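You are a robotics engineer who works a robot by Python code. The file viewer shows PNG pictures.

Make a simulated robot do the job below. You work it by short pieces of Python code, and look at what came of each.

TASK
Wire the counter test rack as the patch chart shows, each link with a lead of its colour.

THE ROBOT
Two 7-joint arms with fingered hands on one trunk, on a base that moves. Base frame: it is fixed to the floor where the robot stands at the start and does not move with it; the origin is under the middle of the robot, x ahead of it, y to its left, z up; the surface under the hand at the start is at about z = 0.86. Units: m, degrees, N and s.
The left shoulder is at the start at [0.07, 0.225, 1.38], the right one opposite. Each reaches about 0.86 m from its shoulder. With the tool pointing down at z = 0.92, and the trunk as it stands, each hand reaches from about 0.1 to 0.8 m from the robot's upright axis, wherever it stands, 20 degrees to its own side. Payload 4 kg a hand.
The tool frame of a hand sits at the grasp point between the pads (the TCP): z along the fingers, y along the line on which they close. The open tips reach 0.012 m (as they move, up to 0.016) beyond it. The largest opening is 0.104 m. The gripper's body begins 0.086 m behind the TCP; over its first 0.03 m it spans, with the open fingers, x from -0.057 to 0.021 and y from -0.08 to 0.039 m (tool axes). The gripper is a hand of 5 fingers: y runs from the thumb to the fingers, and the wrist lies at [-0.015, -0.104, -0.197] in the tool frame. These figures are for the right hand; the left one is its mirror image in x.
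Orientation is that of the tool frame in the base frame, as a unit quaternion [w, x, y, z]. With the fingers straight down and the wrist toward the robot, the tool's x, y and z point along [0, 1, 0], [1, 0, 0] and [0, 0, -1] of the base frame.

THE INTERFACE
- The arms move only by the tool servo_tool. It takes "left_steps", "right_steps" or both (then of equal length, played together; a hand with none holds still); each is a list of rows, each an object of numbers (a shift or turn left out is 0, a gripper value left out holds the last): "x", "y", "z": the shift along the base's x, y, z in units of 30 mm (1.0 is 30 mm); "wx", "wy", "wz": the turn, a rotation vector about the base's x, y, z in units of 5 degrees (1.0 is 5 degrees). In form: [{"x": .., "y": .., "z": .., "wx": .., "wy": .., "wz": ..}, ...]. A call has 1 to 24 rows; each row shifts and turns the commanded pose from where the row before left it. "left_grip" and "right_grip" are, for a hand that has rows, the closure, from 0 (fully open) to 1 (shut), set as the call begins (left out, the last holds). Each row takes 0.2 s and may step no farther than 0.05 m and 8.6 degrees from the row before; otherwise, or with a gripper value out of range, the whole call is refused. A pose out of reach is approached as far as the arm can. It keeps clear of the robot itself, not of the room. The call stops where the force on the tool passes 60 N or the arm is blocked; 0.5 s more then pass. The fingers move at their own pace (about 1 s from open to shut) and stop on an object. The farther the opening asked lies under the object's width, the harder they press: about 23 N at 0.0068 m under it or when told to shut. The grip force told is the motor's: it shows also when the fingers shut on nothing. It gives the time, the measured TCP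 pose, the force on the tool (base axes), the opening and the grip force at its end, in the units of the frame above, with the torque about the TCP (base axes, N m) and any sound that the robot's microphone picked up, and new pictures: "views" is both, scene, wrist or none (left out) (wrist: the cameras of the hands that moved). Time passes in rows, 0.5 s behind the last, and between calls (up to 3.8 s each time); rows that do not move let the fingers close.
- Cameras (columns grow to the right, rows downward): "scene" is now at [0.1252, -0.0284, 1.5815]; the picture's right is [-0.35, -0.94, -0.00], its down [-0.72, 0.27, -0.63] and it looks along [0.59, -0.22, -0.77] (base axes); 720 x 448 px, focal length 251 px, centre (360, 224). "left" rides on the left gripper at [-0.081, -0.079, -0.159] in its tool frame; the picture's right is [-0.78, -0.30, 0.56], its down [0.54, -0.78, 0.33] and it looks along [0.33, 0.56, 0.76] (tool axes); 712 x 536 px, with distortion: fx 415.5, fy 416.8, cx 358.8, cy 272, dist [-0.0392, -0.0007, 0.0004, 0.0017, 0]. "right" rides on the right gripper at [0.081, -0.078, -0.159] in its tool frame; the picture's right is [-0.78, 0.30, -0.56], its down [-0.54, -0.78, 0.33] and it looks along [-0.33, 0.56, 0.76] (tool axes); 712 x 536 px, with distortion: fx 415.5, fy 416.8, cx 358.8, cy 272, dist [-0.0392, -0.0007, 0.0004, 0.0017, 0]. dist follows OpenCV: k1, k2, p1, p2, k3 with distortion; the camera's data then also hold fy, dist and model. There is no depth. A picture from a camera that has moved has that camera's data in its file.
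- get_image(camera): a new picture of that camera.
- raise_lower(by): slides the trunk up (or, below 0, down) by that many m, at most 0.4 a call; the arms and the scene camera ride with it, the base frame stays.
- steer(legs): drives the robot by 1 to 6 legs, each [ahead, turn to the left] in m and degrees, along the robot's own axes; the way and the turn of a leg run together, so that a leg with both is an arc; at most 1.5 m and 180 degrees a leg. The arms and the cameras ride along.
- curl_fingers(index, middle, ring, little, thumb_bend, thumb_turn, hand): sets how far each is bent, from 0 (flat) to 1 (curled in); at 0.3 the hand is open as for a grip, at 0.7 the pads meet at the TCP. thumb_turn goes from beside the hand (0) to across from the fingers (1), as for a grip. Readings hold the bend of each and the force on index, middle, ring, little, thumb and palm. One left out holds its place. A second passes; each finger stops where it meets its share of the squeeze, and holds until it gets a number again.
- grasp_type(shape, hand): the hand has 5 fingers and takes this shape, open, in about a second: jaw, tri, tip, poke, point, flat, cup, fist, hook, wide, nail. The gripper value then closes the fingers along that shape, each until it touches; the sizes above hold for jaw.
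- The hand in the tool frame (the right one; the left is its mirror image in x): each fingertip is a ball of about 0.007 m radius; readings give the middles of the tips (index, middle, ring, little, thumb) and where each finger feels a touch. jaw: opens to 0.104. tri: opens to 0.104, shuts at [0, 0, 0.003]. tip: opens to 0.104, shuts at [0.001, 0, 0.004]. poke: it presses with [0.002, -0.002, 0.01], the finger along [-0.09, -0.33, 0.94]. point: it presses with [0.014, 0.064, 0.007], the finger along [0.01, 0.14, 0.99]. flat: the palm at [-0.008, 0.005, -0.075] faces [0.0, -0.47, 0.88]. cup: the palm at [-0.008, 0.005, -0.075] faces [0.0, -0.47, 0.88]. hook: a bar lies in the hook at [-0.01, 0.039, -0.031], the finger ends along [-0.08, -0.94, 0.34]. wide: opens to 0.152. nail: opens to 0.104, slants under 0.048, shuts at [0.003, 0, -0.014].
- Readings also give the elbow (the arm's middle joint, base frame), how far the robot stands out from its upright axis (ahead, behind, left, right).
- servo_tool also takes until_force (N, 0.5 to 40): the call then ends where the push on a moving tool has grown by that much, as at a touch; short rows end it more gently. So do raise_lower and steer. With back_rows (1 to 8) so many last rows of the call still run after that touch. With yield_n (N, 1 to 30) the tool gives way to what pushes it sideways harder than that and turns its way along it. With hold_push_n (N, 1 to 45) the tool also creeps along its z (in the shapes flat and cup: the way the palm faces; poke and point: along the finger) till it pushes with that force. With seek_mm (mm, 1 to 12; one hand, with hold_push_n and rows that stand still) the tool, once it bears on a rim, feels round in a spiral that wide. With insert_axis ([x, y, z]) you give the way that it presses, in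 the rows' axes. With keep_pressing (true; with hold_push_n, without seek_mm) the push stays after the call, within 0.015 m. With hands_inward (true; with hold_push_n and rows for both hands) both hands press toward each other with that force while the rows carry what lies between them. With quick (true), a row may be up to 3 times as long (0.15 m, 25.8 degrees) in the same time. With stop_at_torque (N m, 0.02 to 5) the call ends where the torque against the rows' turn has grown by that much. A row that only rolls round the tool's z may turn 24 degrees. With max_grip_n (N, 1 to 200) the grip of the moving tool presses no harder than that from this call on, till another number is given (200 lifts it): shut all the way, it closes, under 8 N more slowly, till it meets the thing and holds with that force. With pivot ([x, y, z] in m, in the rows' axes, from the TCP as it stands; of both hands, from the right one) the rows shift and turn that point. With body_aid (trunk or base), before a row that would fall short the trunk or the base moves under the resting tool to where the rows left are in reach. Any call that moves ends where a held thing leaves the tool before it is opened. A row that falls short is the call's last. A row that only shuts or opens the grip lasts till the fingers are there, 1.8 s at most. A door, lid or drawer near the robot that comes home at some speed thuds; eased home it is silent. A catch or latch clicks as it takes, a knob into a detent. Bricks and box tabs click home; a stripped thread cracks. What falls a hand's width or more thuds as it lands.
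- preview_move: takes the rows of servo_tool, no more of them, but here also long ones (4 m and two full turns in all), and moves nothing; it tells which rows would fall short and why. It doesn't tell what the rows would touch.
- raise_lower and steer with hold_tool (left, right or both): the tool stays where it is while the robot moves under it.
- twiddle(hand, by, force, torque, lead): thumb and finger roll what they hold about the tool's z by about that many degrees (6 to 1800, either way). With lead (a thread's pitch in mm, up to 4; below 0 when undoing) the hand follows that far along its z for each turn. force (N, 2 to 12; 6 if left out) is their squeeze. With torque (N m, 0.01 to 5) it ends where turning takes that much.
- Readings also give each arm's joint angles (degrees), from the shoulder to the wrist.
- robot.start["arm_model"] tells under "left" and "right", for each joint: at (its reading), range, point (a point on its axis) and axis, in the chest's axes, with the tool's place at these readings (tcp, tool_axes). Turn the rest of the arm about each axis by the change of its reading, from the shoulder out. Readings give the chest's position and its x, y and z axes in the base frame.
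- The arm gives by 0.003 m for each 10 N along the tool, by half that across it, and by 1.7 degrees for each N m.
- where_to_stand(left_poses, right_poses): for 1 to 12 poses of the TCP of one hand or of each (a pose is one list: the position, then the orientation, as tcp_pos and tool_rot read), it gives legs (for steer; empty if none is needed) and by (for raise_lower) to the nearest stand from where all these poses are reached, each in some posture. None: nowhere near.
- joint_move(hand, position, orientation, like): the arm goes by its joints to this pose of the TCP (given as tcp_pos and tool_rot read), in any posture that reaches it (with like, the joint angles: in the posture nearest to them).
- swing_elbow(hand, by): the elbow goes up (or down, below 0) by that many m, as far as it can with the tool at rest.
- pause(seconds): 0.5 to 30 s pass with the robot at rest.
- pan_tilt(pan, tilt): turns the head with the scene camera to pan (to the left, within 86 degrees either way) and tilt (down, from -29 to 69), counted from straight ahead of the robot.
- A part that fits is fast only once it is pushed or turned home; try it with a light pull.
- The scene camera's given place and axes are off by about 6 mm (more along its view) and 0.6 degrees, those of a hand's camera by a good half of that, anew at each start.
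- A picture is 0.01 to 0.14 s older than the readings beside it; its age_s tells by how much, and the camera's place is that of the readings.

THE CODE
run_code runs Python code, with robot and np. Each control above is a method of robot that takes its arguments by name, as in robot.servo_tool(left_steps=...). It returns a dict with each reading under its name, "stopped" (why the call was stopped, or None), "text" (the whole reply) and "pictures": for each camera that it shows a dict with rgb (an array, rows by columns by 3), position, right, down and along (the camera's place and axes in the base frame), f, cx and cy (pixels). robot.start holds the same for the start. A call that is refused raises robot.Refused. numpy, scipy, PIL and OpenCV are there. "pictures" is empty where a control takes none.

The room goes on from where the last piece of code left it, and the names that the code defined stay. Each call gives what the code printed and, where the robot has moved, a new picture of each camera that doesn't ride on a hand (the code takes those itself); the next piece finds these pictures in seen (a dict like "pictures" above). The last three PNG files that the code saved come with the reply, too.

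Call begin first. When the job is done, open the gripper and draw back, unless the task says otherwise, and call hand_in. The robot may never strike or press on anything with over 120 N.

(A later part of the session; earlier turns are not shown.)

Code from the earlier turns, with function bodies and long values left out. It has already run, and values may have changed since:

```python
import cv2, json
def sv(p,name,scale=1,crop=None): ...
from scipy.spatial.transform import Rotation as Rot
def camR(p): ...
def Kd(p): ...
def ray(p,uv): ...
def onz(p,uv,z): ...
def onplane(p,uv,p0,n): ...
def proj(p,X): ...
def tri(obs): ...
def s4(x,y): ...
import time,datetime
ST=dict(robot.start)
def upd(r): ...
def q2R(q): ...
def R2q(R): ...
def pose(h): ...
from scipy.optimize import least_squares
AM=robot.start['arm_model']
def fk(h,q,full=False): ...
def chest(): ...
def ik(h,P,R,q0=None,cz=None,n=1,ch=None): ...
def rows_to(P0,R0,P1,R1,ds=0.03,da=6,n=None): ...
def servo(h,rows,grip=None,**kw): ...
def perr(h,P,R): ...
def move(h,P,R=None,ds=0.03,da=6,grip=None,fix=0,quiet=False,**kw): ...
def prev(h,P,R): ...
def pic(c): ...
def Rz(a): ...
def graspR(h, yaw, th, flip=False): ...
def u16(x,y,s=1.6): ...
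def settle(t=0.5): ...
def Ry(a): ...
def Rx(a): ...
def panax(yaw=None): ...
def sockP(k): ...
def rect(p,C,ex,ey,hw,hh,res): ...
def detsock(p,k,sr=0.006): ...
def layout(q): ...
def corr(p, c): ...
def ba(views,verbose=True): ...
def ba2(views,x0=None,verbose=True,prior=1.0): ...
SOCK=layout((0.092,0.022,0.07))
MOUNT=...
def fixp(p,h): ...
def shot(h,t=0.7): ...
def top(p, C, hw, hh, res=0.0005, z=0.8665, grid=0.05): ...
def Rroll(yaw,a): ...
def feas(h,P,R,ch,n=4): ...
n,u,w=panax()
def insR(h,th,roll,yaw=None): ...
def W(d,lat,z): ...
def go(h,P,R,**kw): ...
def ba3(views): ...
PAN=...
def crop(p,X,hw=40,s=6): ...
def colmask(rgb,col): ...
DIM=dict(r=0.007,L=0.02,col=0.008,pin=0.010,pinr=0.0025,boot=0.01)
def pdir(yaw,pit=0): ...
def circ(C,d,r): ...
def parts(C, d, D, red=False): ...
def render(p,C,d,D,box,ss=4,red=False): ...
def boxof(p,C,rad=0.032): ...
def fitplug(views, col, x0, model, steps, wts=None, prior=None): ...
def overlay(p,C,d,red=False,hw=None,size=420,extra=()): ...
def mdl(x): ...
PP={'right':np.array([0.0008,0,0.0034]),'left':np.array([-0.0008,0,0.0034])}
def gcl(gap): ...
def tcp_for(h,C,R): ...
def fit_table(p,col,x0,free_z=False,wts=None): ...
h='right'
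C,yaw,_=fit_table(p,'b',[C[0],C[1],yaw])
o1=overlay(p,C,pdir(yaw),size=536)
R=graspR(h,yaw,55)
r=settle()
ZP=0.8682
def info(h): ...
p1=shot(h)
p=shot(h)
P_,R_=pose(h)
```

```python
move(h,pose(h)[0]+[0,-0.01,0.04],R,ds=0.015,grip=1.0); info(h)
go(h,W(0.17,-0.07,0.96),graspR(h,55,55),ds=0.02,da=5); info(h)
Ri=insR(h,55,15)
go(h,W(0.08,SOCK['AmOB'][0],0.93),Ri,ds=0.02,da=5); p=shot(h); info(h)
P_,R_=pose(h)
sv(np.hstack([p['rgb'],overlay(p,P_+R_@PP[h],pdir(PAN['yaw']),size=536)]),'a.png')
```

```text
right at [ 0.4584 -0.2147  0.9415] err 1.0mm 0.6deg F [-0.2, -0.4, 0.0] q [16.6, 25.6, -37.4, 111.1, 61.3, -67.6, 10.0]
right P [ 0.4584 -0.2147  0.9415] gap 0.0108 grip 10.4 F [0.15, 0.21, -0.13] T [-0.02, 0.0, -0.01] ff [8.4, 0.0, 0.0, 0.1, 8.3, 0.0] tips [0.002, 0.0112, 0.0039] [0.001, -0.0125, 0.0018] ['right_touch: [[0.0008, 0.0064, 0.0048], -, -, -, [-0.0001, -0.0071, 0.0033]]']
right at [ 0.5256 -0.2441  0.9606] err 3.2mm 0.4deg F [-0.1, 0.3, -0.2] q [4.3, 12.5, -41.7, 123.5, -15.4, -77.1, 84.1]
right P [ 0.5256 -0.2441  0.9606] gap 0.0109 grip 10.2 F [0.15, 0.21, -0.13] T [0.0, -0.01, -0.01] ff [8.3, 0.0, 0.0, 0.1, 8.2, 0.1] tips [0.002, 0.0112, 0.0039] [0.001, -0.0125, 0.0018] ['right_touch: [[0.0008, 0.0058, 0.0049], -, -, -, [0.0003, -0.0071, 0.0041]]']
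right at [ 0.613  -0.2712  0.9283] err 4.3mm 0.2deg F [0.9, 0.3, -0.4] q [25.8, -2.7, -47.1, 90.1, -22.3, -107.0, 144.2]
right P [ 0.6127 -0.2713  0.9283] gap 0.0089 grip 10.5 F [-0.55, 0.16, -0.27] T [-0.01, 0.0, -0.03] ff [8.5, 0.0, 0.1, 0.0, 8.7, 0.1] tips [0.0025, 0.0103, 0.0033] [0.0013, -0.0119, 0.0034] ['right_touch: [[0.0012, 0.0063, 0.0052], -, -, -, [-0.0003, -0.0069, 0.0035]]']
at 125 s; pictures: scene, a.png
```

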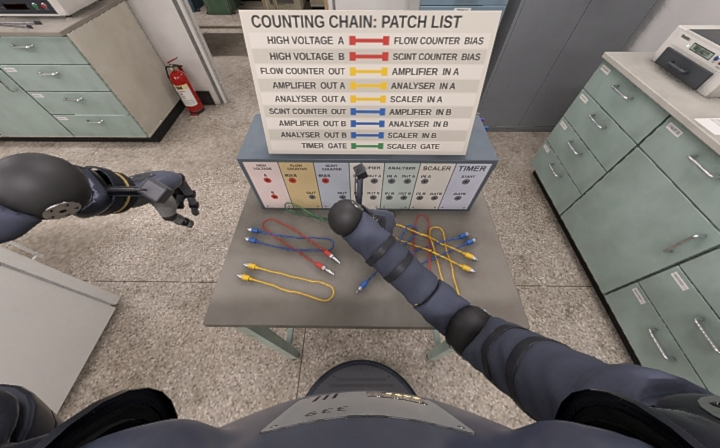

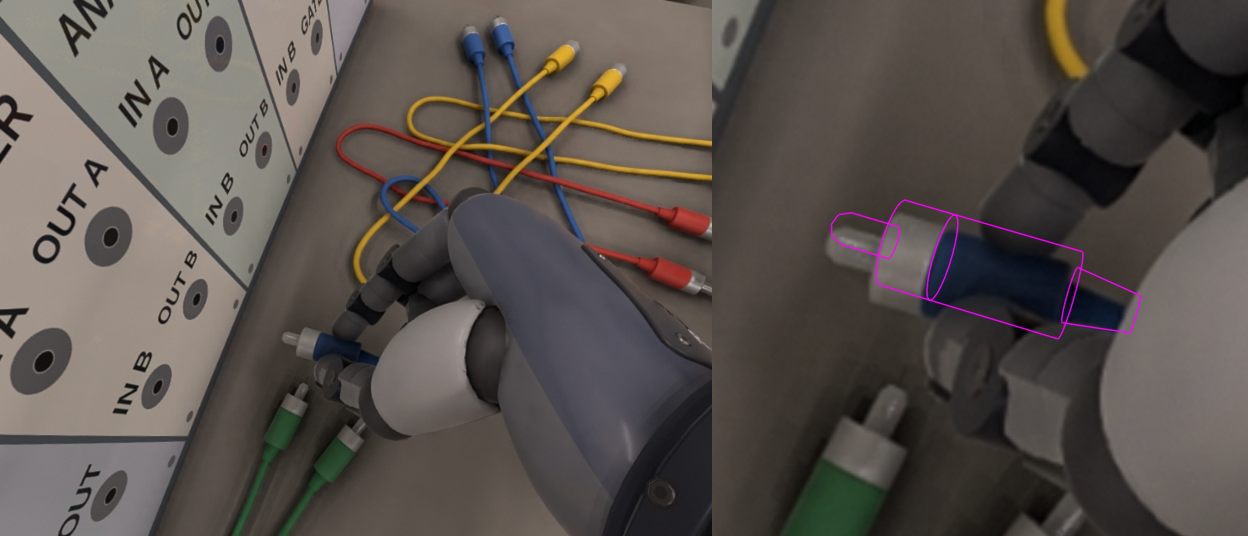

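```python
def hand_spheres(h,P,R):
    s=1 if h=='right' else -1
    L=[((0,0,-0.005),0.022),((-0.015*s,0.02,-0.045),0.035),((-0.02*s,-0.01,-0.085),0.05),((-0.017*s,-0.05,-0.13),0.045),((-0.015*s,-0.104,-0.197),0.055),((0.085*s,-0.085,-0.168),0.035)]
    return [(P+R@np.array(c),r) for c,r in L]
def arm_spheres(h,q,ch=None):
    c,C=ch if ch is not None else chest(); P,R,pts=fk(h,q,True); pts=pts@C.T+c; out=hand_spheres(h,C@P+c,C@R)
    for t in np.linspace(0,1,6): out.append((pts[3]*(1-t)+pts[5]*t,0.052))
    for t in np.linspace(0.3,1,4): out.append((pts[1]*(1-t)+pts[3]*t,0.065))
    return out
def env_clear(sp):
    n,u,w=panax(); m=1
    for c,r in sp:
        d=-(c-PAN['O'])@n; l=(c-PAN['O'])@u
        if -0.5<l<0.36 and d<0.38+r: m=min(m,c[2]-0.862-r)
        dl=max(-0.40-l,l-0.26,0); dz=max(c[2]-1.08,0); m=min(m,np.linalg.norm([max(d,0),dl,dz])-r)
        dl=max(-0.32-l,l-0.19,0); dz=max(c[2]-1.38,0); m=min(m,np.linalg.norm([max(d+0.01,0),dl,dz])-r)
    return m
def sp_dist(a,b): return min(np.linalg.norm(c-c2)-r-r2 for c,r in a for c2,r2 in b)
def seg_clear(A,B,sp):
    d=B-A; return min(np.linalg.norm(A+np.clip((c-A)@d/(d@d),0,1)*d-c)-r for c,r in sp)
def look_pose(h,cam,T,pix,roll):
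    v=np.array([(pix[0]-358.8)/415.5,(pix[1]-272)/416.8,1]); v/=np.linalg.norm(v); vt=MOUNT[h][1]@v
    d=(T-cam)/np.linalg.norm(T-cam)
    R=Rot.from_rotvec(d*np.radians(roll)).as_matrix()@Rot.align_vectors([d,[0,0,1.]],[vt,[0,1.,0]],weights=[1000,1])[0].as_matrix()
    return cam-R@MOUNT[h][0],R
def find_obs(h,T,other_sp,N=1500,top_n=12,seed=0):
    rs=np.random.RandomState(seed); n,u,w=panax(); s=-1 if h=='left' else 1; c=[]
    for i in range(N):
        dist=rs.uniform(0.24,0.42); az=np.radians(rs.uniform(5,40)); el=np.radians(rs.uniform(0,25))
        cam=T+dist*(np.cos(el)*(np.cos(az)*s*u-np.sin(az)*n)+np.sin(el)*w)
        px=rs.uniform(470,620); pix=(px if h=='left' else 717-px,rs.uniform(150,400)); roll=rs.uniform(-120,120)
        P,R=look_pose(h,cam,T,pix,roll); sp=hand_spheres(h,P,R)
        if env_clear(sp)<0.04 or sp_dist(sp,other_sp)<0.05: continue
        if seg_clear(cam,T+(cam-T)*0.15,other_sp[1:])<0.0: continue
        c.append((dist/0.1+np.degrees(el)/15+np.degrees(az)/25,P,R,dist,np.degrees(az),np.degrees(el),roll))
    c.sort(key=lambda t:t[0]); out=[]
    for t in c[:120]:
        for q0 in ([30,60,-40,110,0,-40,60],):
            e,q=ik(h,t[1],t[2],q0=q0)[0]
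            rg=np.array(AM[h]['range']); mg=min((q-rg[:,0]).min(),(rg[:,1]-q).min())
            if e<0.1 and mg>6:
                sp=arm_spheres(h,q)
                if env_clear(sp)>0.04 and sp_dist(sp,other_sp)>0.04: out.append(t+(q,))
        if len(out)>=top_n: break
    return out
T=sockP('AmOB')-0.02*n
e,qr=ik('right',sockP('AmOB')-0.02*n,Ri)[0]; print(e,qr)
t0=time.time(); cand=find_obs('left',T,arm_spheres('right',qr)); print(time.time()-t0)
for t in cand: print(np.round(t[0],2),t[1],np.round(t[3:7],2),np.round(t[7]))
```

```text
1.7978892683609564e-05 [ 32.8176  -4.841  -43.5083  77.0154 -19.2358 -99.5926 143.5261]
2.9508368968963623
4.0 [ 0.579  -0.127   0.9822] [  0.33  12.85   2.45 110.6 ] [ 43.  45. -63.  76. -39.  75. -29.]
4.12 [ 0.6342 -0.1178  1.0199] [  0.34  11.41   3.62 105.7 ] [ 37.  45. -53.  76. -32.  67. -29.]
4.45 [ 0.5681 -0.1221  1.0065] [  0.35  20.16   2.69 108.95] [ 30.  50. -53.  88. -35.  63. -32.]
4.62 [ 0.5887 -0.1097  0.9767] [  0.37  17.36   3.86 110.05] [ 39.  52. -62.  86. -41.  60. -20.]
4.63 [ 0.5923 -0.0668  0.9959] [ 0.4  12.91  2.45 99.98] [ 41.  48. -59.  71. -34.  84. -22.]
4.66 [ 0.611  -0.1012  1.0022] [ 0.37 14.13  5.75 98.64] [ 43.  49. -61.  78. -36.  71. -13.]
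4.68 [ 0.5535 -0.1481  0.9858] [  0.34  24.34   5.05 114.98] [ 35.  53. -62.  98. -44.  48. -23.]
4.83 [ 0.5699 -0.1036  1.0207] [  0.37  23.08   3.33 111.14] [ 18.  53. -42.  96. -33.  54. -36.]
4.9 [ 0.6038 -0.0934  0.9804] [  0.39  17.19   5.29 100.45] [ 42.  52. -63.  84. -40.  62.  -8.]
5.01 [ 0.6504 -0.0839  1.0293] [  0.39   7.05  11.77 115.19] [ 47.  51. -60.  79. -41.  66. -23.]
5.02 [ 0.6558 -0.0437  1.057 ] [ 0.41 10.66  6.81 89.11] [ 39.  49. -49.  69. -26.  79. -15.]
5.14 [ 0.6537 -0.0462  1.0459] [  0.41  15.23   6.02 103.09] [ 25.  54. -41.  86. -27.  55. -28.]
at 125 s; pictures: none, as the robot has not moved
```

```python
from scipy.spatial.transform import Slerp
def other(h): return 'left' if h=='right' else 'right'
def cur_sp(h): return arm_spheres(h,ST[h+'_joint angles'])
def path_clear(h,P,R,N=10):
    P0,R0_=pose(h); sl=Slerp([0,1],Rot.from_matrix([R0_,R])); osp=cur_sp(other(h)); a=[];b=[]
    for t in np.linspace(0,1,N):
        sp=hand_spheres(h,P0*(1-t)+np.array(P)*t,sl(t).as_matrix()); a.append(env_clear(sp)); b.append(sp_dist(sp,osp))
    return round(min(a),3),round(min(b),3)
OB=cand[2]; Po,Ro=OB[1],OB[2]
Pm=Po-0.15*u+[0,0,0.05]
print(path_clear('left',Pm,Ro),sp_dist(arm_spheres('left',OB[7]),cur_sp('right')))
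if go('left',Pm,Ro) is not None:
    print(path_clear('left',Po,Ro)); go('left',Po,Ro)
pl=shot('left'); pr=shot('right')
P_,R_=pose(h)
sv(np.hstack([pl['rgb'],overlay(pl,P_+R_@PP[h],pdir(PAN['yaw']),size=536)]),'a.png')
```

```text
(np.float64(0.106), np.float64(0.166)) 0.05342986552936967
left at [0.5906 0.0252 1.0561] err 2.5mm 0.4deg F [0.4, 0.3, 0.9] q [93.0, 60.5, -140.9, 78.5, -165.0, -80.3, 114.8]
(np.float64(0.041), np.float64(0.053))
left at [ 0.5652 -0.1209  1.0059] err 3.2mm 0.3deg F [0.3, 0.5, 0.6] q [83.0, 48.2, -134.3, 88.6, -155.9, -58.9, 105.7]
at 135 s; pictures: scene, a.png
```

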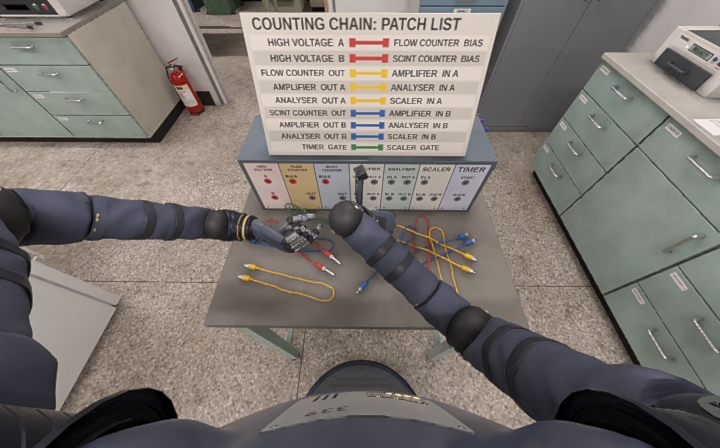

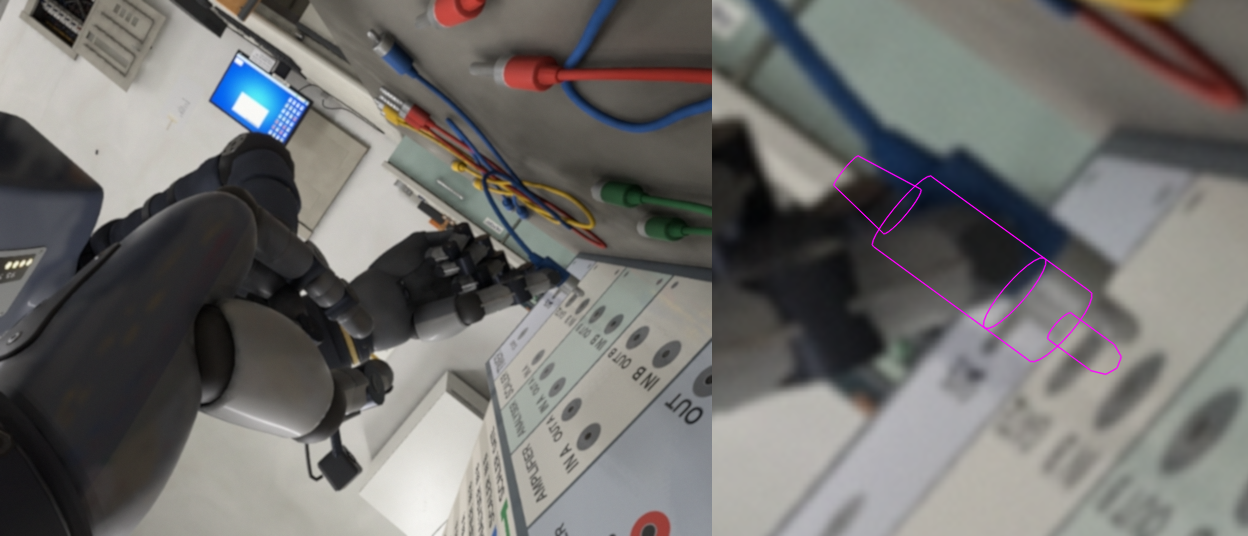

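```python
def enh(im,g=0.6):
    a=im.astype('f4'); lo,hi=np.percentile(a,0.5),np.percentile(a,99.7); return (np.clip((a-lo)/(hi-lo),0,1)**g*255).astype(np.uint8)
def zoom(p,X,rad=0.035,size=600,models=(),red=False,pts=(),g=0.75):
    hw=p['f']*rad/np.dot(X-p['position'],p['along']); s=size/(2*hw); uv=proj(p,X); M=np.array([[s,0,-(uv[0]-hw)*s],[0,s,-(uv[1]-hw)*s]],float)
    im=enh(cv2.warpAffine(p['rgb'],M,(size,size),flags=cv2.INTER_CUBIC,borderMode=cv2.BORDER_REPLICATE),g).copy()
    for C,d in models:
        for Xp,v in parts(C,d,DIM,red)[1:]:
            q=proj(p,Xp)*s+M[:,2]; cv2.polylines(im,[cv2.convexHull(np.round(q*16).astype(np.int32))],True,(255,0,255),1,cv2.LINE_AA,4)
    for Xp in pts:
        q=proj(p,Xp)*s+M[:,2]; cv2.drawMarker(im,(int(round(q[0])),int(round(q[1]))),(0,255,0),cv2.MARKER_CROSS,14,1)
    return im,(lambda x,y:(np.array([x,y])-M[:,2])/s)
X0=P_+R_@PP[h]
a,fa=zoom(pr,X0); b,fb=zoom(pl,X0)
sv(np.hstack([a,b]),'a.png')
def cm(p,X): 
    q=dict(p); q['rgb']=(np.dstack([colmask(p['rgb'],'b')]*3)*255).astype(np.uint8); return zoom(q,X,size=400)[0]
sv(np.hstack([cm(pr,X0),cm(pl,X0)]),'b.png')
```

```text
at 135 s; pictures: a.png, b.png
```

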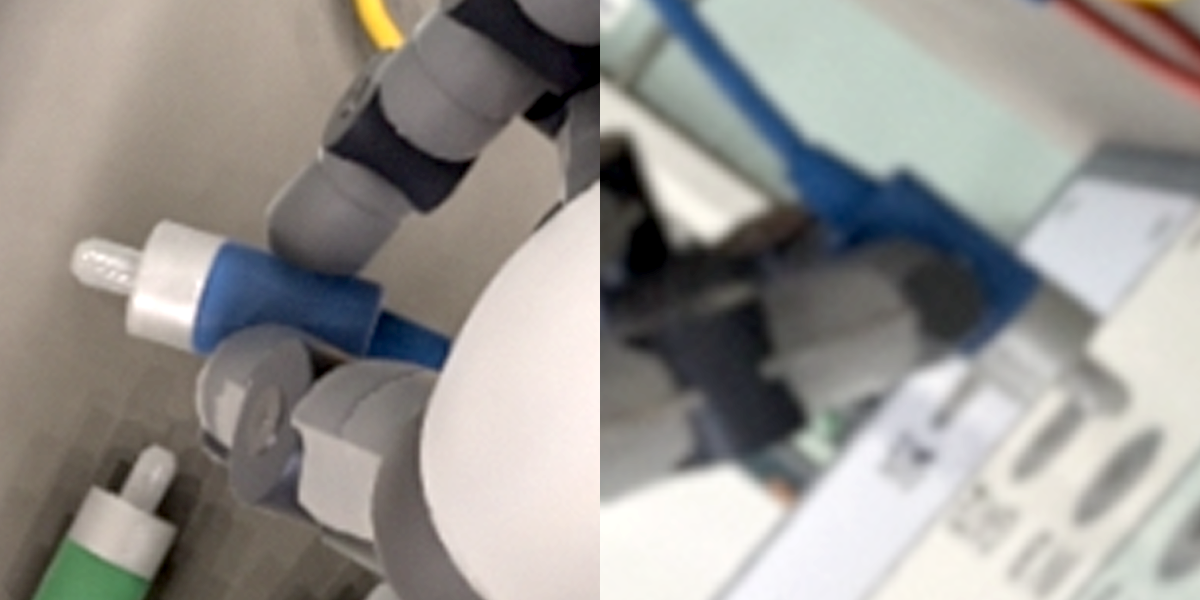

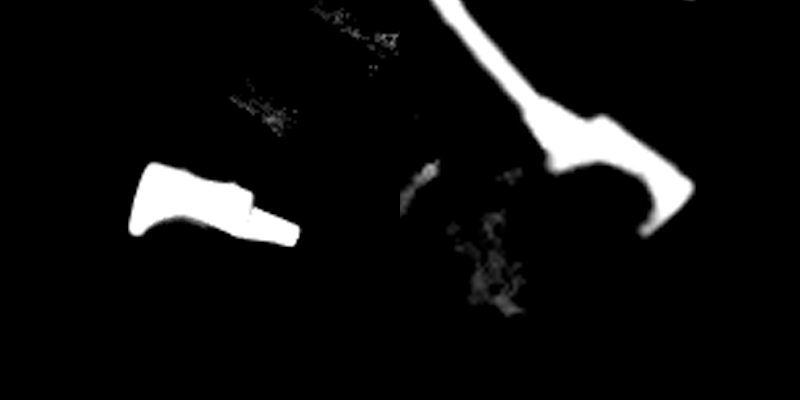

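```python
def occl(p,h,col,PR=None):
    P,R=PR if PR is not None else pose(h); ft=np.array(ST[h+'_fingertips']); m=np.zeros(p['rgb'].shape[:2],np.uint8)
    def cap(a,b,r):
        pts=[]
        for c in (a,b):
            X=P+R@c; v=X-p['position']; v/=np.linalg.norm(v); pts.append(proj(p,circ(X,v,r)))
        cv2.fillConvexPoly(m,cv2.convexHull(np.round(np.vstack(pts)).astype(np.int32)),1)
    cap(ft[4]+[0,-0.002,0.001],ft[4]+[0,-0.008,-0.04],0.0115); cap(ft[0]+[0,0.001,0.001],ft[0]+[0,0.010,-0.03],0.0095)
    if p['h']==h:
        poly=np.array([(368,375),(378,345),(405,315),(470,290),(712,200),(712,536),(400,450),(368,420)])
        if h=='left': poly=np.c_[712-poly[:,0],poly[:,1]]
        cv2.fillPoly(m,[poly.astype(np.int32)],1)
    w_=1-m.astype('f4'); w_[cv2.erode(colmask(p['rgb'],col),np.ones((3,3)))>0.9]=1
    return w_
HELD={}
def fit_hand(h,views,col,th=55,x0=None,show='a.png'):
    P,R=pose(h); s=1 if h=='right' else -1
    def dvec(a,b): a,b=np.radians([a,b]); return np.array([s*np.sin(a)*np.cos(b),np.sin(b),np.cos(a)*np.cos(b)])
    dn=np.array([-s*np.cos(np.radians(th)),0,np.sin(np.radians(th))])
    if x0 is None: x0=np.r_[PP[h]+0.004*dn,th,0]
    x,c=fitplug(views,col,x0,lambda x:(P+R@x[:3],R@dvec(x[3],x[4]),DIM),[1e-3,1e-3,1e-3,3,3],wts=[occl(p,h,col) for p in views])
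    Ct,dt=x[:3],dvec(x[3],x[4]); HELD[h]=dict(C=Ct,d=dt,x=x,col=col,tip=Ct+dt*(0.048 if col=='r' else 0.028))
    print('held: C',Ct*1000,'below pinch %.1f'%((Ct-PP[h])@dn*1000),'theta %.1f side %.1f'%(x[3],x[4]))
    if show: sv(np.hstack([zoom(p,P+R@(Ct+dt*(0.012 if col=='r' else 0.003)),rad=0.045 if col=='r' else 0.033,size=450,models=[(P+R@Ct,R@dt)],red=col=='r')[0] for p in views]),show)
    return x
x=fit_hand('right',[pr,pl],'b')
tipm,e=tri([(pr,fa(72,259)),(pl,fb(1122-600,407))]); P_,R_=pose(h); print(R_.T@(tipm-P_),e,HELD[h]['tip'])
```

```text
held: C [-1.368  -0.2979  8.2086] below pinch 5.2 theta 58.3 side -2.8
[ 0.0207 -0.0008  0.0233] [array([2.9, 0.2]), array([1.3, 1.6])] [ 0.0224 -0.0017  0.0229]
at 135 s; pictures: a.png
```

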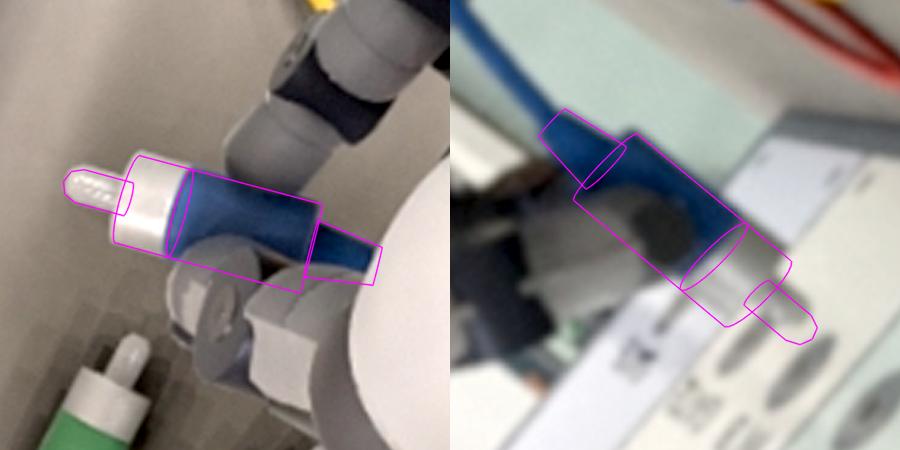

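```python
def reloc(p,verbose=True):
    q=dict(p); det={k:d for k in SOCK for d in [detsock(p,k,0.004)] if d is not None}
    if len(det)<2:
        if verbose: print(p['h'],'few sockets',list(det))
        return q
    X=np.array([sockP(k) for k in det]); U=np.array([d[0] for d in det.values()])
    def mk(x):
        q=dict(p); q['position']=p['position']+x[:3]; q['right'],q['down'],q['along']=(Rot.from_rotvec(x[3:]).as_matrix()@camR(p)).T; return q
    s=least_squares(lambda x:np.r_[(proj(mk(x),X)-U).ravel()/0.3,x[:3]/0.0007,x[3:]/0.0015],np.zeros(6),x_scale=1e-3,loss='soft_l1')
    if verbose: print(p['h'],'reloc',len(det),np.round(s.x[:3]*1000,1),np.round(np.degrees(s.x[3:]),2),'res %.2f'%np.std(proj(mk(s.x),X)-U))
    return mk(s.x)
def align_R(h,roll_ref):
    d=roll_ref@HELD[h]['d']; ax=np.cross(d,panax()[0]); a=np.arcsin(np.linalg.norm(ax))
    return Rot.from_rotvec(ax/max(np.linalg.norm(ax),1e-9)*a).as_matrix()@roll_ref
def tip_err(h,k):
    P,R=pose(h); n,u,w=panax(); e=P+R@HELD[h]['tip']-sockP(k); d=R@HELD[h]['d']
    return np.array([e@n,e@u,e@w])*1000,np.degrees([d@u,d@w])
def approach(h,k,gap,Rref,**kw):
    R=align_R(h,Rref); P=sockP(k)-gap*panax()[0]-R@HELD[h]['tip']
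    move(h,P,R,**kw); settle(0.6)
    if perr(h,P,R)[0]>0.0012: move(h,P,R,quiet=True); settle(0.6)
def look2(h,col,k,x0=None):
    settle(0.5); a=reloc(fixp(pic(h),h)); b=reloc(fixp(pic(other(h)),other(h)))
    fit_hand(h,[a,b],col,x0=HELD[h]['x'] if x0 is None else x0,show=None); print('tip in/right/up mm, angle right/up',tip_err(h,k))
    P,R=pose(h); red=col=='r'; T=P+R@HELD[h]['tip']; n=panax()[0]
    sv(np.hstack([zoom(p,T-n*(0.025 if red else 0.012),rad=0.05 if red else 0.036,size=450,models=[(P+R@HELD[h]['C'],R@HELD[h]['d'])],red=red,pts=[sockP(k)])[0] for p in (a,b)]),'a.png')
    return a,b
approach(h,'AmOB',0.006,Ri,ds=0.01); a,b=look2(h,'b','AmOB'); info(h)
```

```text
right at [ 0.6548 -0.2841  0.9306] err 2.1mm 0.2deg F [-0.5, 0.1, 0.6] q [36.2, -1.8, -48.8, 79.7, -10.3, -107.1, 147.7]
right reloc 7 [ 0.1 -0.1 -1. ] [-0.02  0.04 -0.05] res 0.11
left reloc 5 [ 0.3 -0.1  1. ] [-0.06 -0.01  0.01] res 0.07
held: C [-1.0765 -1.0015  7.5986] below pinch 4.5 theta 59.1 side -2.8
tip in/right/up mm, angle right/up (array([-6.3193,  0.6381,  1.4236]), array([0.1054, 0.9277]))
right P [ 0.6545 -0.2841  0.9325] gap 0.009 grip 10.4 F [-0.24, 0.09, -0.28] T [0.01, -0.04, 0.01] ff [8.6, 0.0, 0.0, 0.0, 8.5, 0.0] tips [0.0025, 0.0103, 0.0033] [0.0013, -0.0119, 0.0034] ['right_touch: [[0.0013, 0.0061, 0.0051], -, -, -, [0.0003, -0.0068, 0.0041]]']
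at 138 s; pictures: scene, a.png
```

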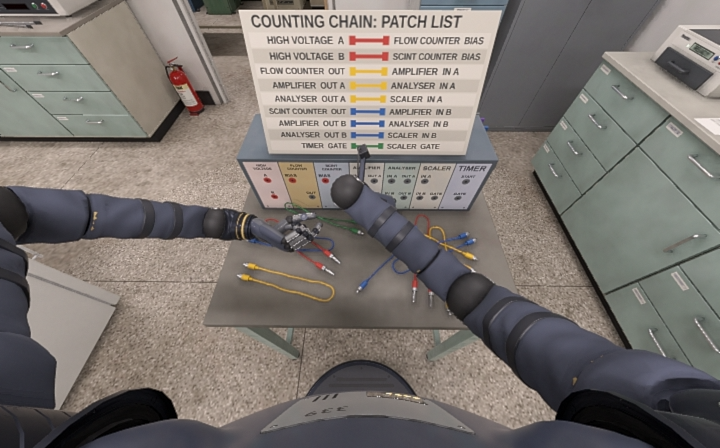

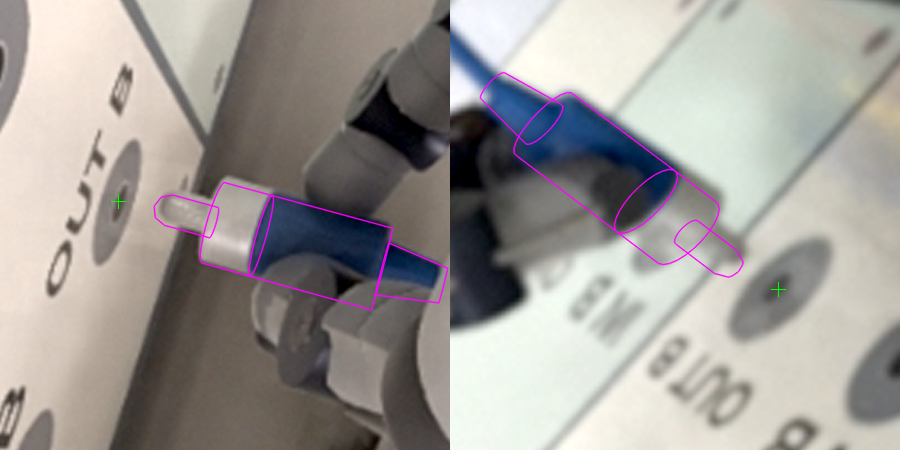

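```python
def row(v,rv=(0,0,0)): 
    v=np.array(v)/0.03; rv=np.array(rv)/5; return dict(x=float(v[0]),y=float(v[1]),z=float(v[2]),wx=float(rv[0]),wy=float(rv[1]),wz=float(rv[2]))
def shift(h,v,step=0.002,**kw):
    v=np.array(v,float); k=max(1,int(np.ceil(np.linalg.norm(v)/step))); return servo(h,[row(v/k)]*k,**kw)
def extra(r):
    keys=('time_s','left_','right_','trunk','robot x','stands','chest','head','left joints','right joints')
    return [l for l in r['text'].split('\n') if not l.startswith(keys)]
def Fp(h):
    n,u,w=panax(); F=np.array(ST[h+'_mean force']); return np.round([F@n,F@u,F@w],1)
n,u,w=panax()
shift(h,-0.0008*u-0.0008*w+0.002*n)
r=shift(h,0.014*n,0.001,until_force=5); print(extra(r)); settle(); print(tip_err(h,'AmOB'),Fp(h)); info(h)
a,b=look2(h,'b','AmOB')
```

```text
STOP: stopped in row 12 (right hand): the force on the tool changed by as much as was asked; the commanded pose now lies on the row's line, as far along as the tool got
["stopped in row 12 (right hand): the force on the tool changed by as much as was asked; the commanded pose now lies on the row's line, as far along as the tool got"]
(array([ 3.0991, -0.471 , -0.3476]), array([0.2329, 0.8034])) [-0.5 -0.   0.5]
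right P [ 0.664  -0.2842  0.9308] gap 0.0032 grip 8.5 F [-0.53, 0.1, 0.48] T [0.01, 0.02, 0.0] ff [0.1, 0.0, 0.0, 0.0, 0.9, 0.1] tips [0.0012, 0.0111, 0.0037] [-0.0004, -0.0062, 0.0036] ['right_touch: [-, -, -, -, [-0.0002, -0.0046, 0.01]]']
right reloc 6 [ 0.9 -0.3  1. ] [-0.04 -0.02  0.02] res 0.07
left reloc 4 [ 0.3 -0.   1. ] [-0.05 -0.02  0.02] res 0.06
held: C [-7.5424  0.6388 22.0586] below pinch 20.1 theta -37.3 side 15.8
tip in/right/up mm, angle right/up (array([-25.7805,  -2.5537, -44.3942]), array([  0.6456, -56.9603]))
at 143 s; pictures: scene, a.png
```

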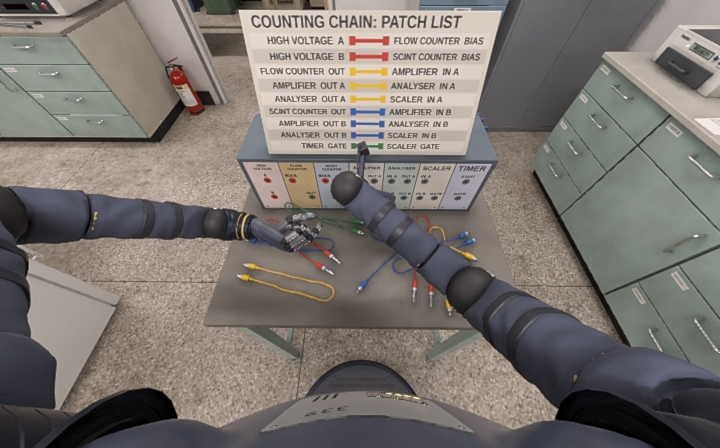

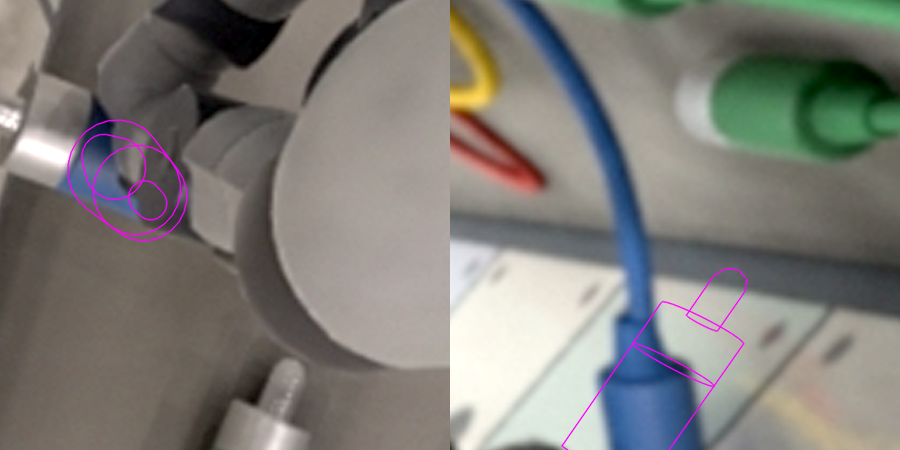

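```python
X=sockP('AmOB')-0.015*n
sv(np.hstack([zoom(a,X,0.045,pts=[sockP('AmOB')])[0],zoom(b,X,0.045,pts=[sockP('AmOB')])[0]]),'a.png')
```

```text
at 143 s; pictures: a.png
```

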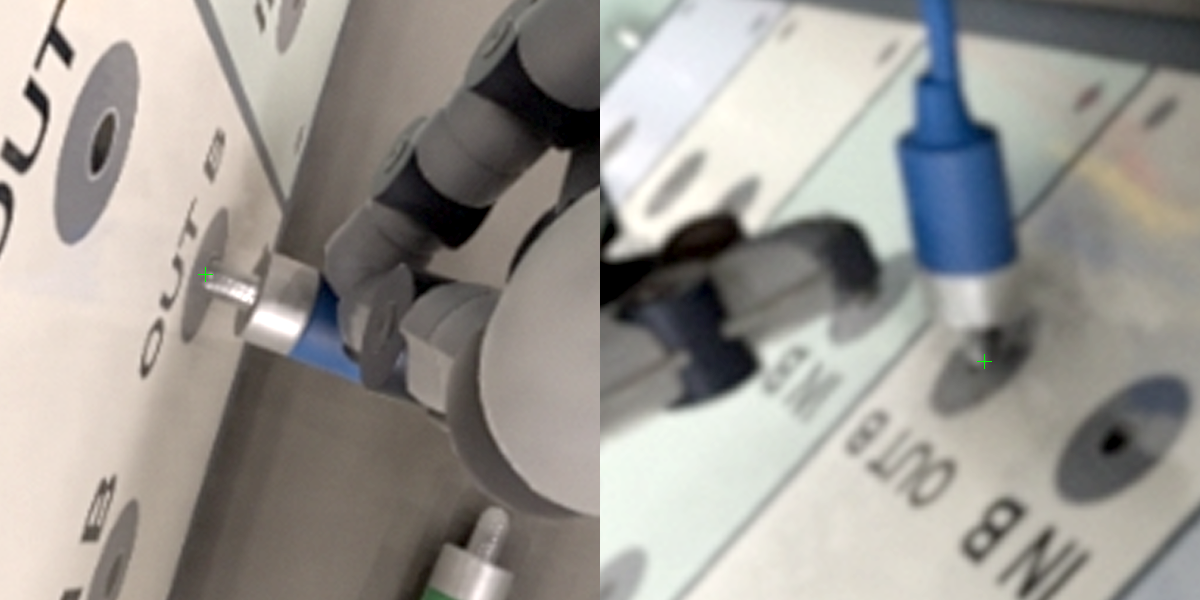

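```python
shift(h,-0.012*n+0.015*w,0.005); servo(h,[{}]*3,grip=gcl(0.024))
settle(1.0); a=reloc(fixp(pic(h),h)); b=reloc(fixp(pic('left'),'left'))
d0=pdir(PAN['yaw'],45); C0=sockP('AmOB')+0.002*n-0.028*d0
x,c=fitplug([a,b],'b',np.r_[C0,PAN['yaw'],45],lambda x:(x[:3],pdir(x[3],x[4]),DIM),[1e-3,1e-3,1e-3,3,3],wts=[occl(p,h,'b') for p in (a,b)])
C,d=x[:3],pdir(x[3],x[4]); e=C+0.028*d-sockP('AmOB'); print(x,e@n,e@u,e@w)
sv(np.hstack([zoom(p,X,0.045,models=[(C,d)],pts=[sockP('AmOB')])[0] for p in (a,b)]),'a.png')
```

```text
right reloc 6 [-0.6 -0.7 -1.3] [-0.03  0.    0.01] res 0.09
left reloc 7 [ 0.4 -0.1  0.9] [-0.08 -0.01  0.01] res 0.06
[  0.6655  -0.2583   0.8985 101.3881   9.8795] -0.03913433096092654 -0.04985393533398628 -0.021656273003348714
at 148 s; pictures: scene, a.png
```

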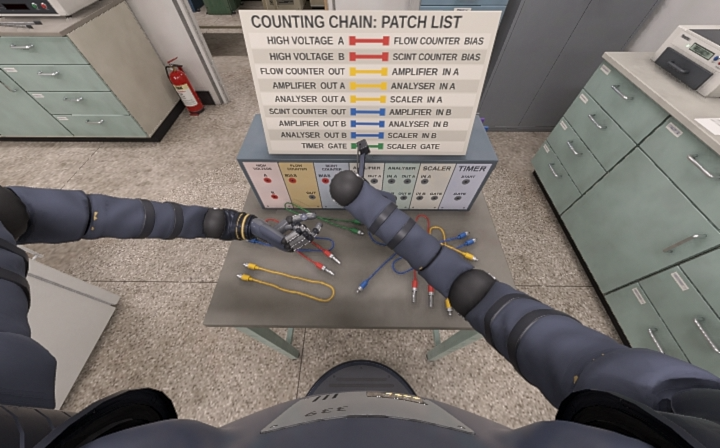

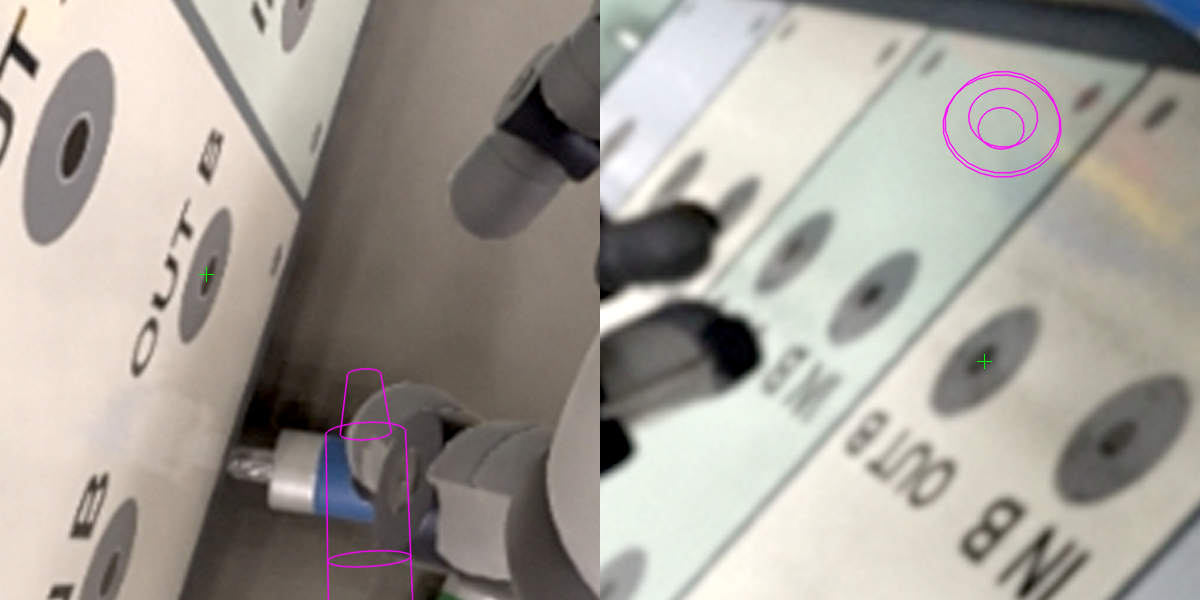

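```python
move(h,W(0.10,0.0,0.97),Ri)
p=shot('right'); sv(np.hstack([p['rgb']]),'a.png')
ims=[]
for sh,g in [('tip',0.87),('nail',0.77),('nail',0.87)]:
    upd(robot.grasp_type(shape=sh,hand='right')); servo(h,[{}]*3,grip=g)
    pl=shot('left'); pr=shot('right'); P_,R_=pose(h); print(sh,ST['right_finger_gap'],ST['right_fingertips'])
    ft=np.array(ST['right_fingertips']); X=P_+R_@(ft[0]+ft[4])/2
    ims.append(np.vstack([zoom(pr,X,0.04,450,pts=[P_+R_@ft[0],P_+R_@ft[4]])[0],zoom(pl,X,0.05,450,pts=[P_+R_@ft[0],P_+R_@ft[4]])[0]]))
sv(np.hstack(ims),'b.png')
```

```text
right at [ 0.5862 -0.3193  0.9685] err 1.7mm 0.4deg F [-0.7, 1.9, 0.0] q [26.1, 6.2, -46.9, 105.0, -16.4, -115.3, 142.2]
tip 0.0127 [[0.0014, 0.0139, 0.0034], [-0.0083, -0.0042, -0.0474], [-0.025, -0.0077, -0.0556], [-0.0355, -0.0074, -0.0627], [0.0, -0.0142, 0.0027]]
nail 0.0235 [[0.0019, 0.0193, -0.0138], [-0.0083, -0.0042, -0.0474], [-0.025, -0.0077, -0.0556], [-0.0372, -0.008, -0.0615], [0.0026, -0.0195, -0.0144]]
nail 0.0145 [[0.0036, 0.0136, -0.0144], [-0.0083, -0.0042, -0.0474], [-0.025, -0.0077, -0.0556], [-0.036, -0.0082, -0.0618], [0.003, -0.0146, -0.0157]]
at 163 s; pictures: scene, a.png, b.png
```

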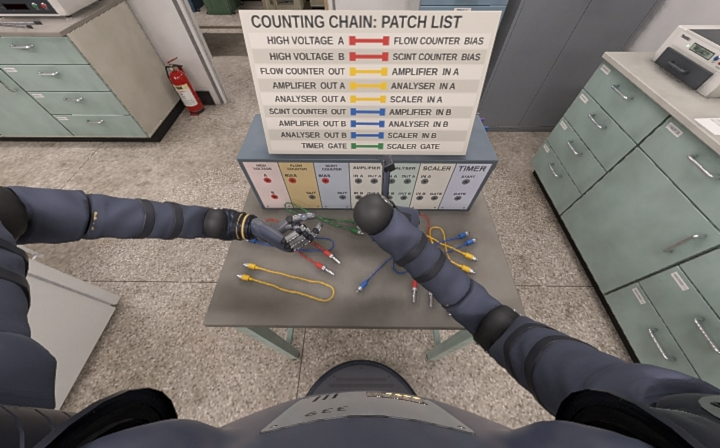

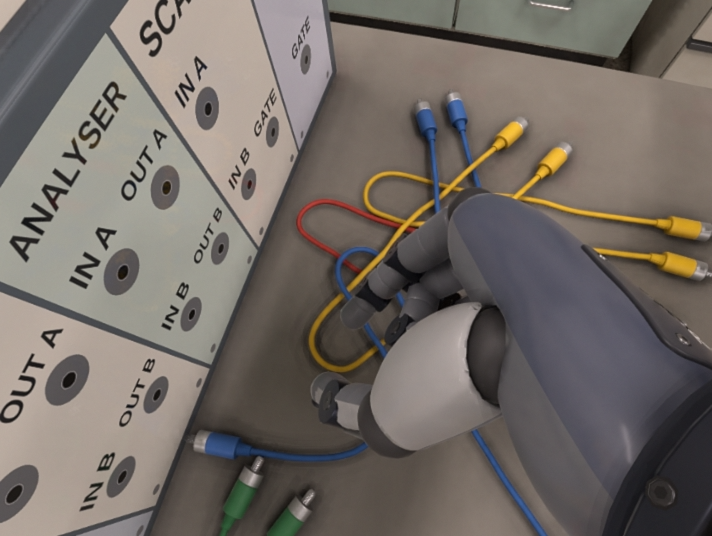

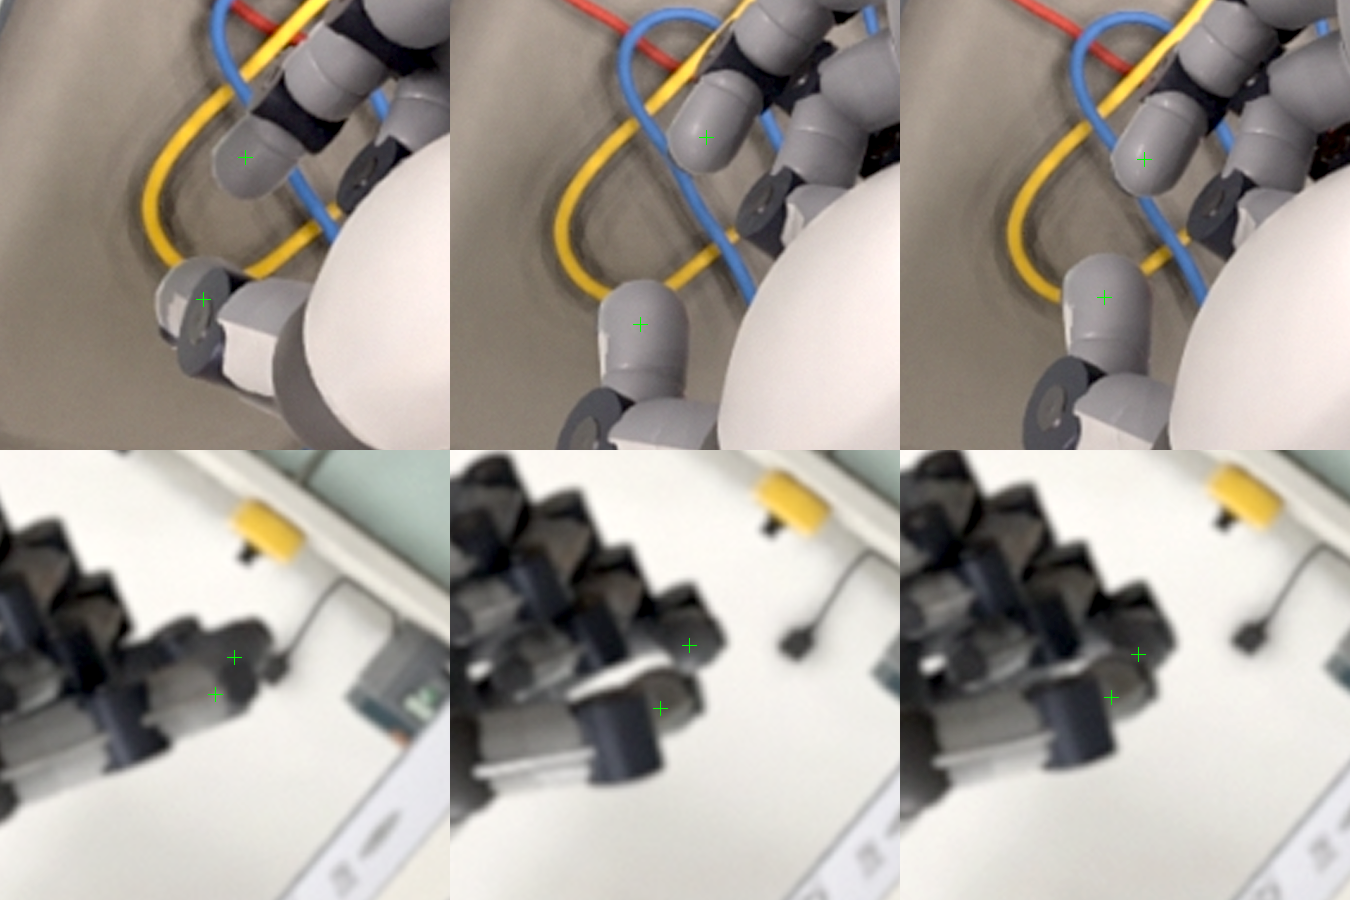

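```python
go('left',Pm,Ro)
upd(robot.grasp_type(shape='tip',hand='right'))
C=np.array([0.435,-0.2329,ZP]); yaw=127.
go(h,W(0.2,-0.03,1.0),graspR(h,60,60),grip=gcl(0.022))
R=graspR(h,yaw,90)
go(h,tcp_for(h,C,R)+[0,0,0.05]-0.03*pdir(yaw),R)
p=shot(h); sv(p,'a.png')
```

```text
left at [0.5891 0.0272 1.0556] err 1.3mm 0.2deg F [-1.4, -0.2, 0.0] q [94.1, 61.1, -141.8, 79.4, -164.6, -79.8, 114.8]
right at [ 0.49   -0.2776  0.9991] err 1.9mm 0.3deg F [0.0, -0.7, 0.2] q [26.7, 34.5, -60.5, 135.1, 2.0, -89.0, 102.2]
right at [ 0.4554 -0.2596  0.9214] err 2.8mm 0.3deg F [-0.3, -0.3, -1.2] q [45.5, 40.8, -82.1, 124.7, 26.0, -61.6, 43.2]
at 173 s; pictures: scene, a.png
```

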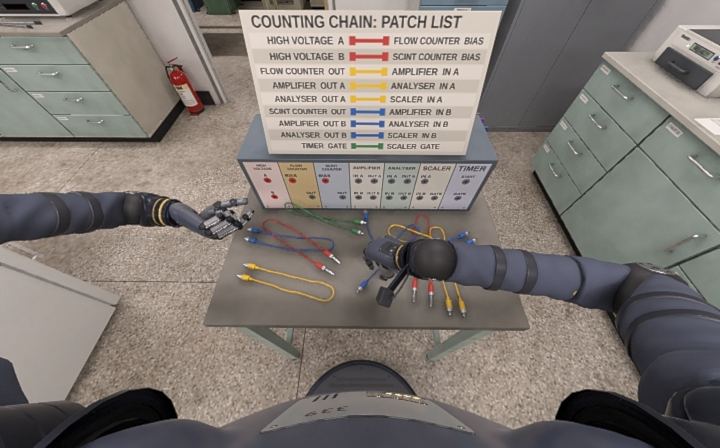

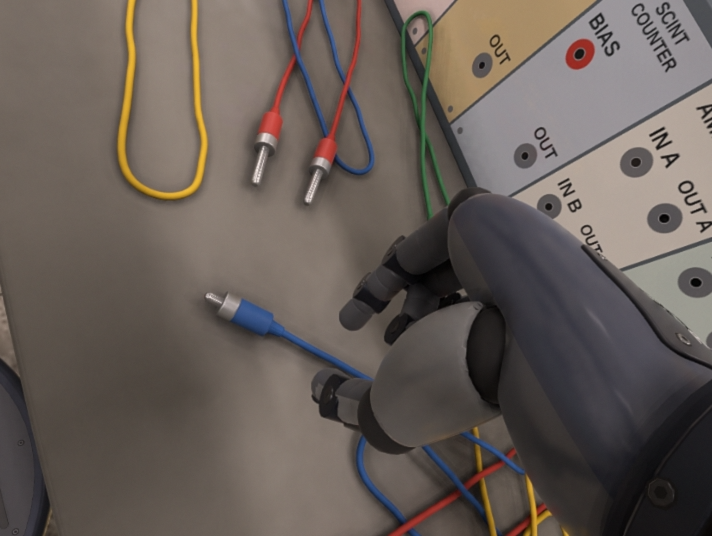

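```python
def at_px(p,uv,z=None): return onz(p,uv,ZP if z is None else z)
def guess(p,body,tip):
    a=at_px(p,body); b=at_px(p,tip); return [a[0],a[1],np.degrees(np.arctan2(*(b-a)[1::-1]))]
C,yaw,_=fit_table(p,'b',guess(p,(254,318),(208,296))); print(C,yaw)
o1=overlay(p,C,pdir(yaw))
R=graspR(h,yaw,90)
move(h,tcp_for(h,C,R)+[0,0,0.012],R); settle()
move(h,tcp_for(h,C,R)+[0,0,0.006],R); settle()
r=shift(h,[0,0,-0.010],0.001,until_force=4); settle(); info(h); print(pose(h)[0]-tcp_for(h,C,R))
servo(h,[{}]*5,grip=1.0,max_grip_n=5); settle(); info(h)
p=shot(h); P_,R_=pose(h); print(R_.T@(C-P_))
sv(np.hstack([o1,overlay(p,C,pdir(yaw))]),'a.png')
```

```text
[ 0.4459 -0.2252  0.8682] 130.71340759074258
right at [ 0.4477 -0.2239  0.8829] err 2.4mm 0.2deg F [-0.9, 0.3, -1.2] q [43.1, 34.7, -86.0, 118.6, 21.3, -58.8, 42.6]
right at [ 0.4442 -0.2272  0.8778] err 2.6mm 0.1deg F [-0.2, 0.2, -0.2] q [42.5, 35.2, -86.2, 118.5, 20.7, -58.1, 42.6]
STOP: stopped in row 9 (right hand): the force on the tool changed by as much as was asked; the commanded pose now lies on the row's line, as far along as the tool got
right P [ 0.4452 -0.2284  0.8731] gap 0.0246 grip 0.1 F [0.01, 0.34, 0.27] T [0.03, -0.04, 0.01] ff [0.1, 0.0, 0.0, 0.0, 0.0, 0.0] tips [0.0001, 0.018, 0.0031] [0.0, -0.0189, 0.0024] []
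[-0.0012 -0.0026  0.0015]
right P [ 0.4432 -0.2267  0.8727] gap 0.0061 grip 5.1 F [0.15, 0.18, 2.08] T [-0.01, -0.01, -0.02] ff [6.8, 0.0, 0.0, 0.0, 5.4, 0.1] tips [0.0013, 0.011, 0.0048] [-0.0001, -0.0128, 0.003] ['right_touch: [[0.0012, 0.0066, 0.0054], -, -, -, [0.0001, -0.0076, 0.0046]]']
[-0.0006  0.003   0.0045]
at 181 s; pictures: scene, a.png
```

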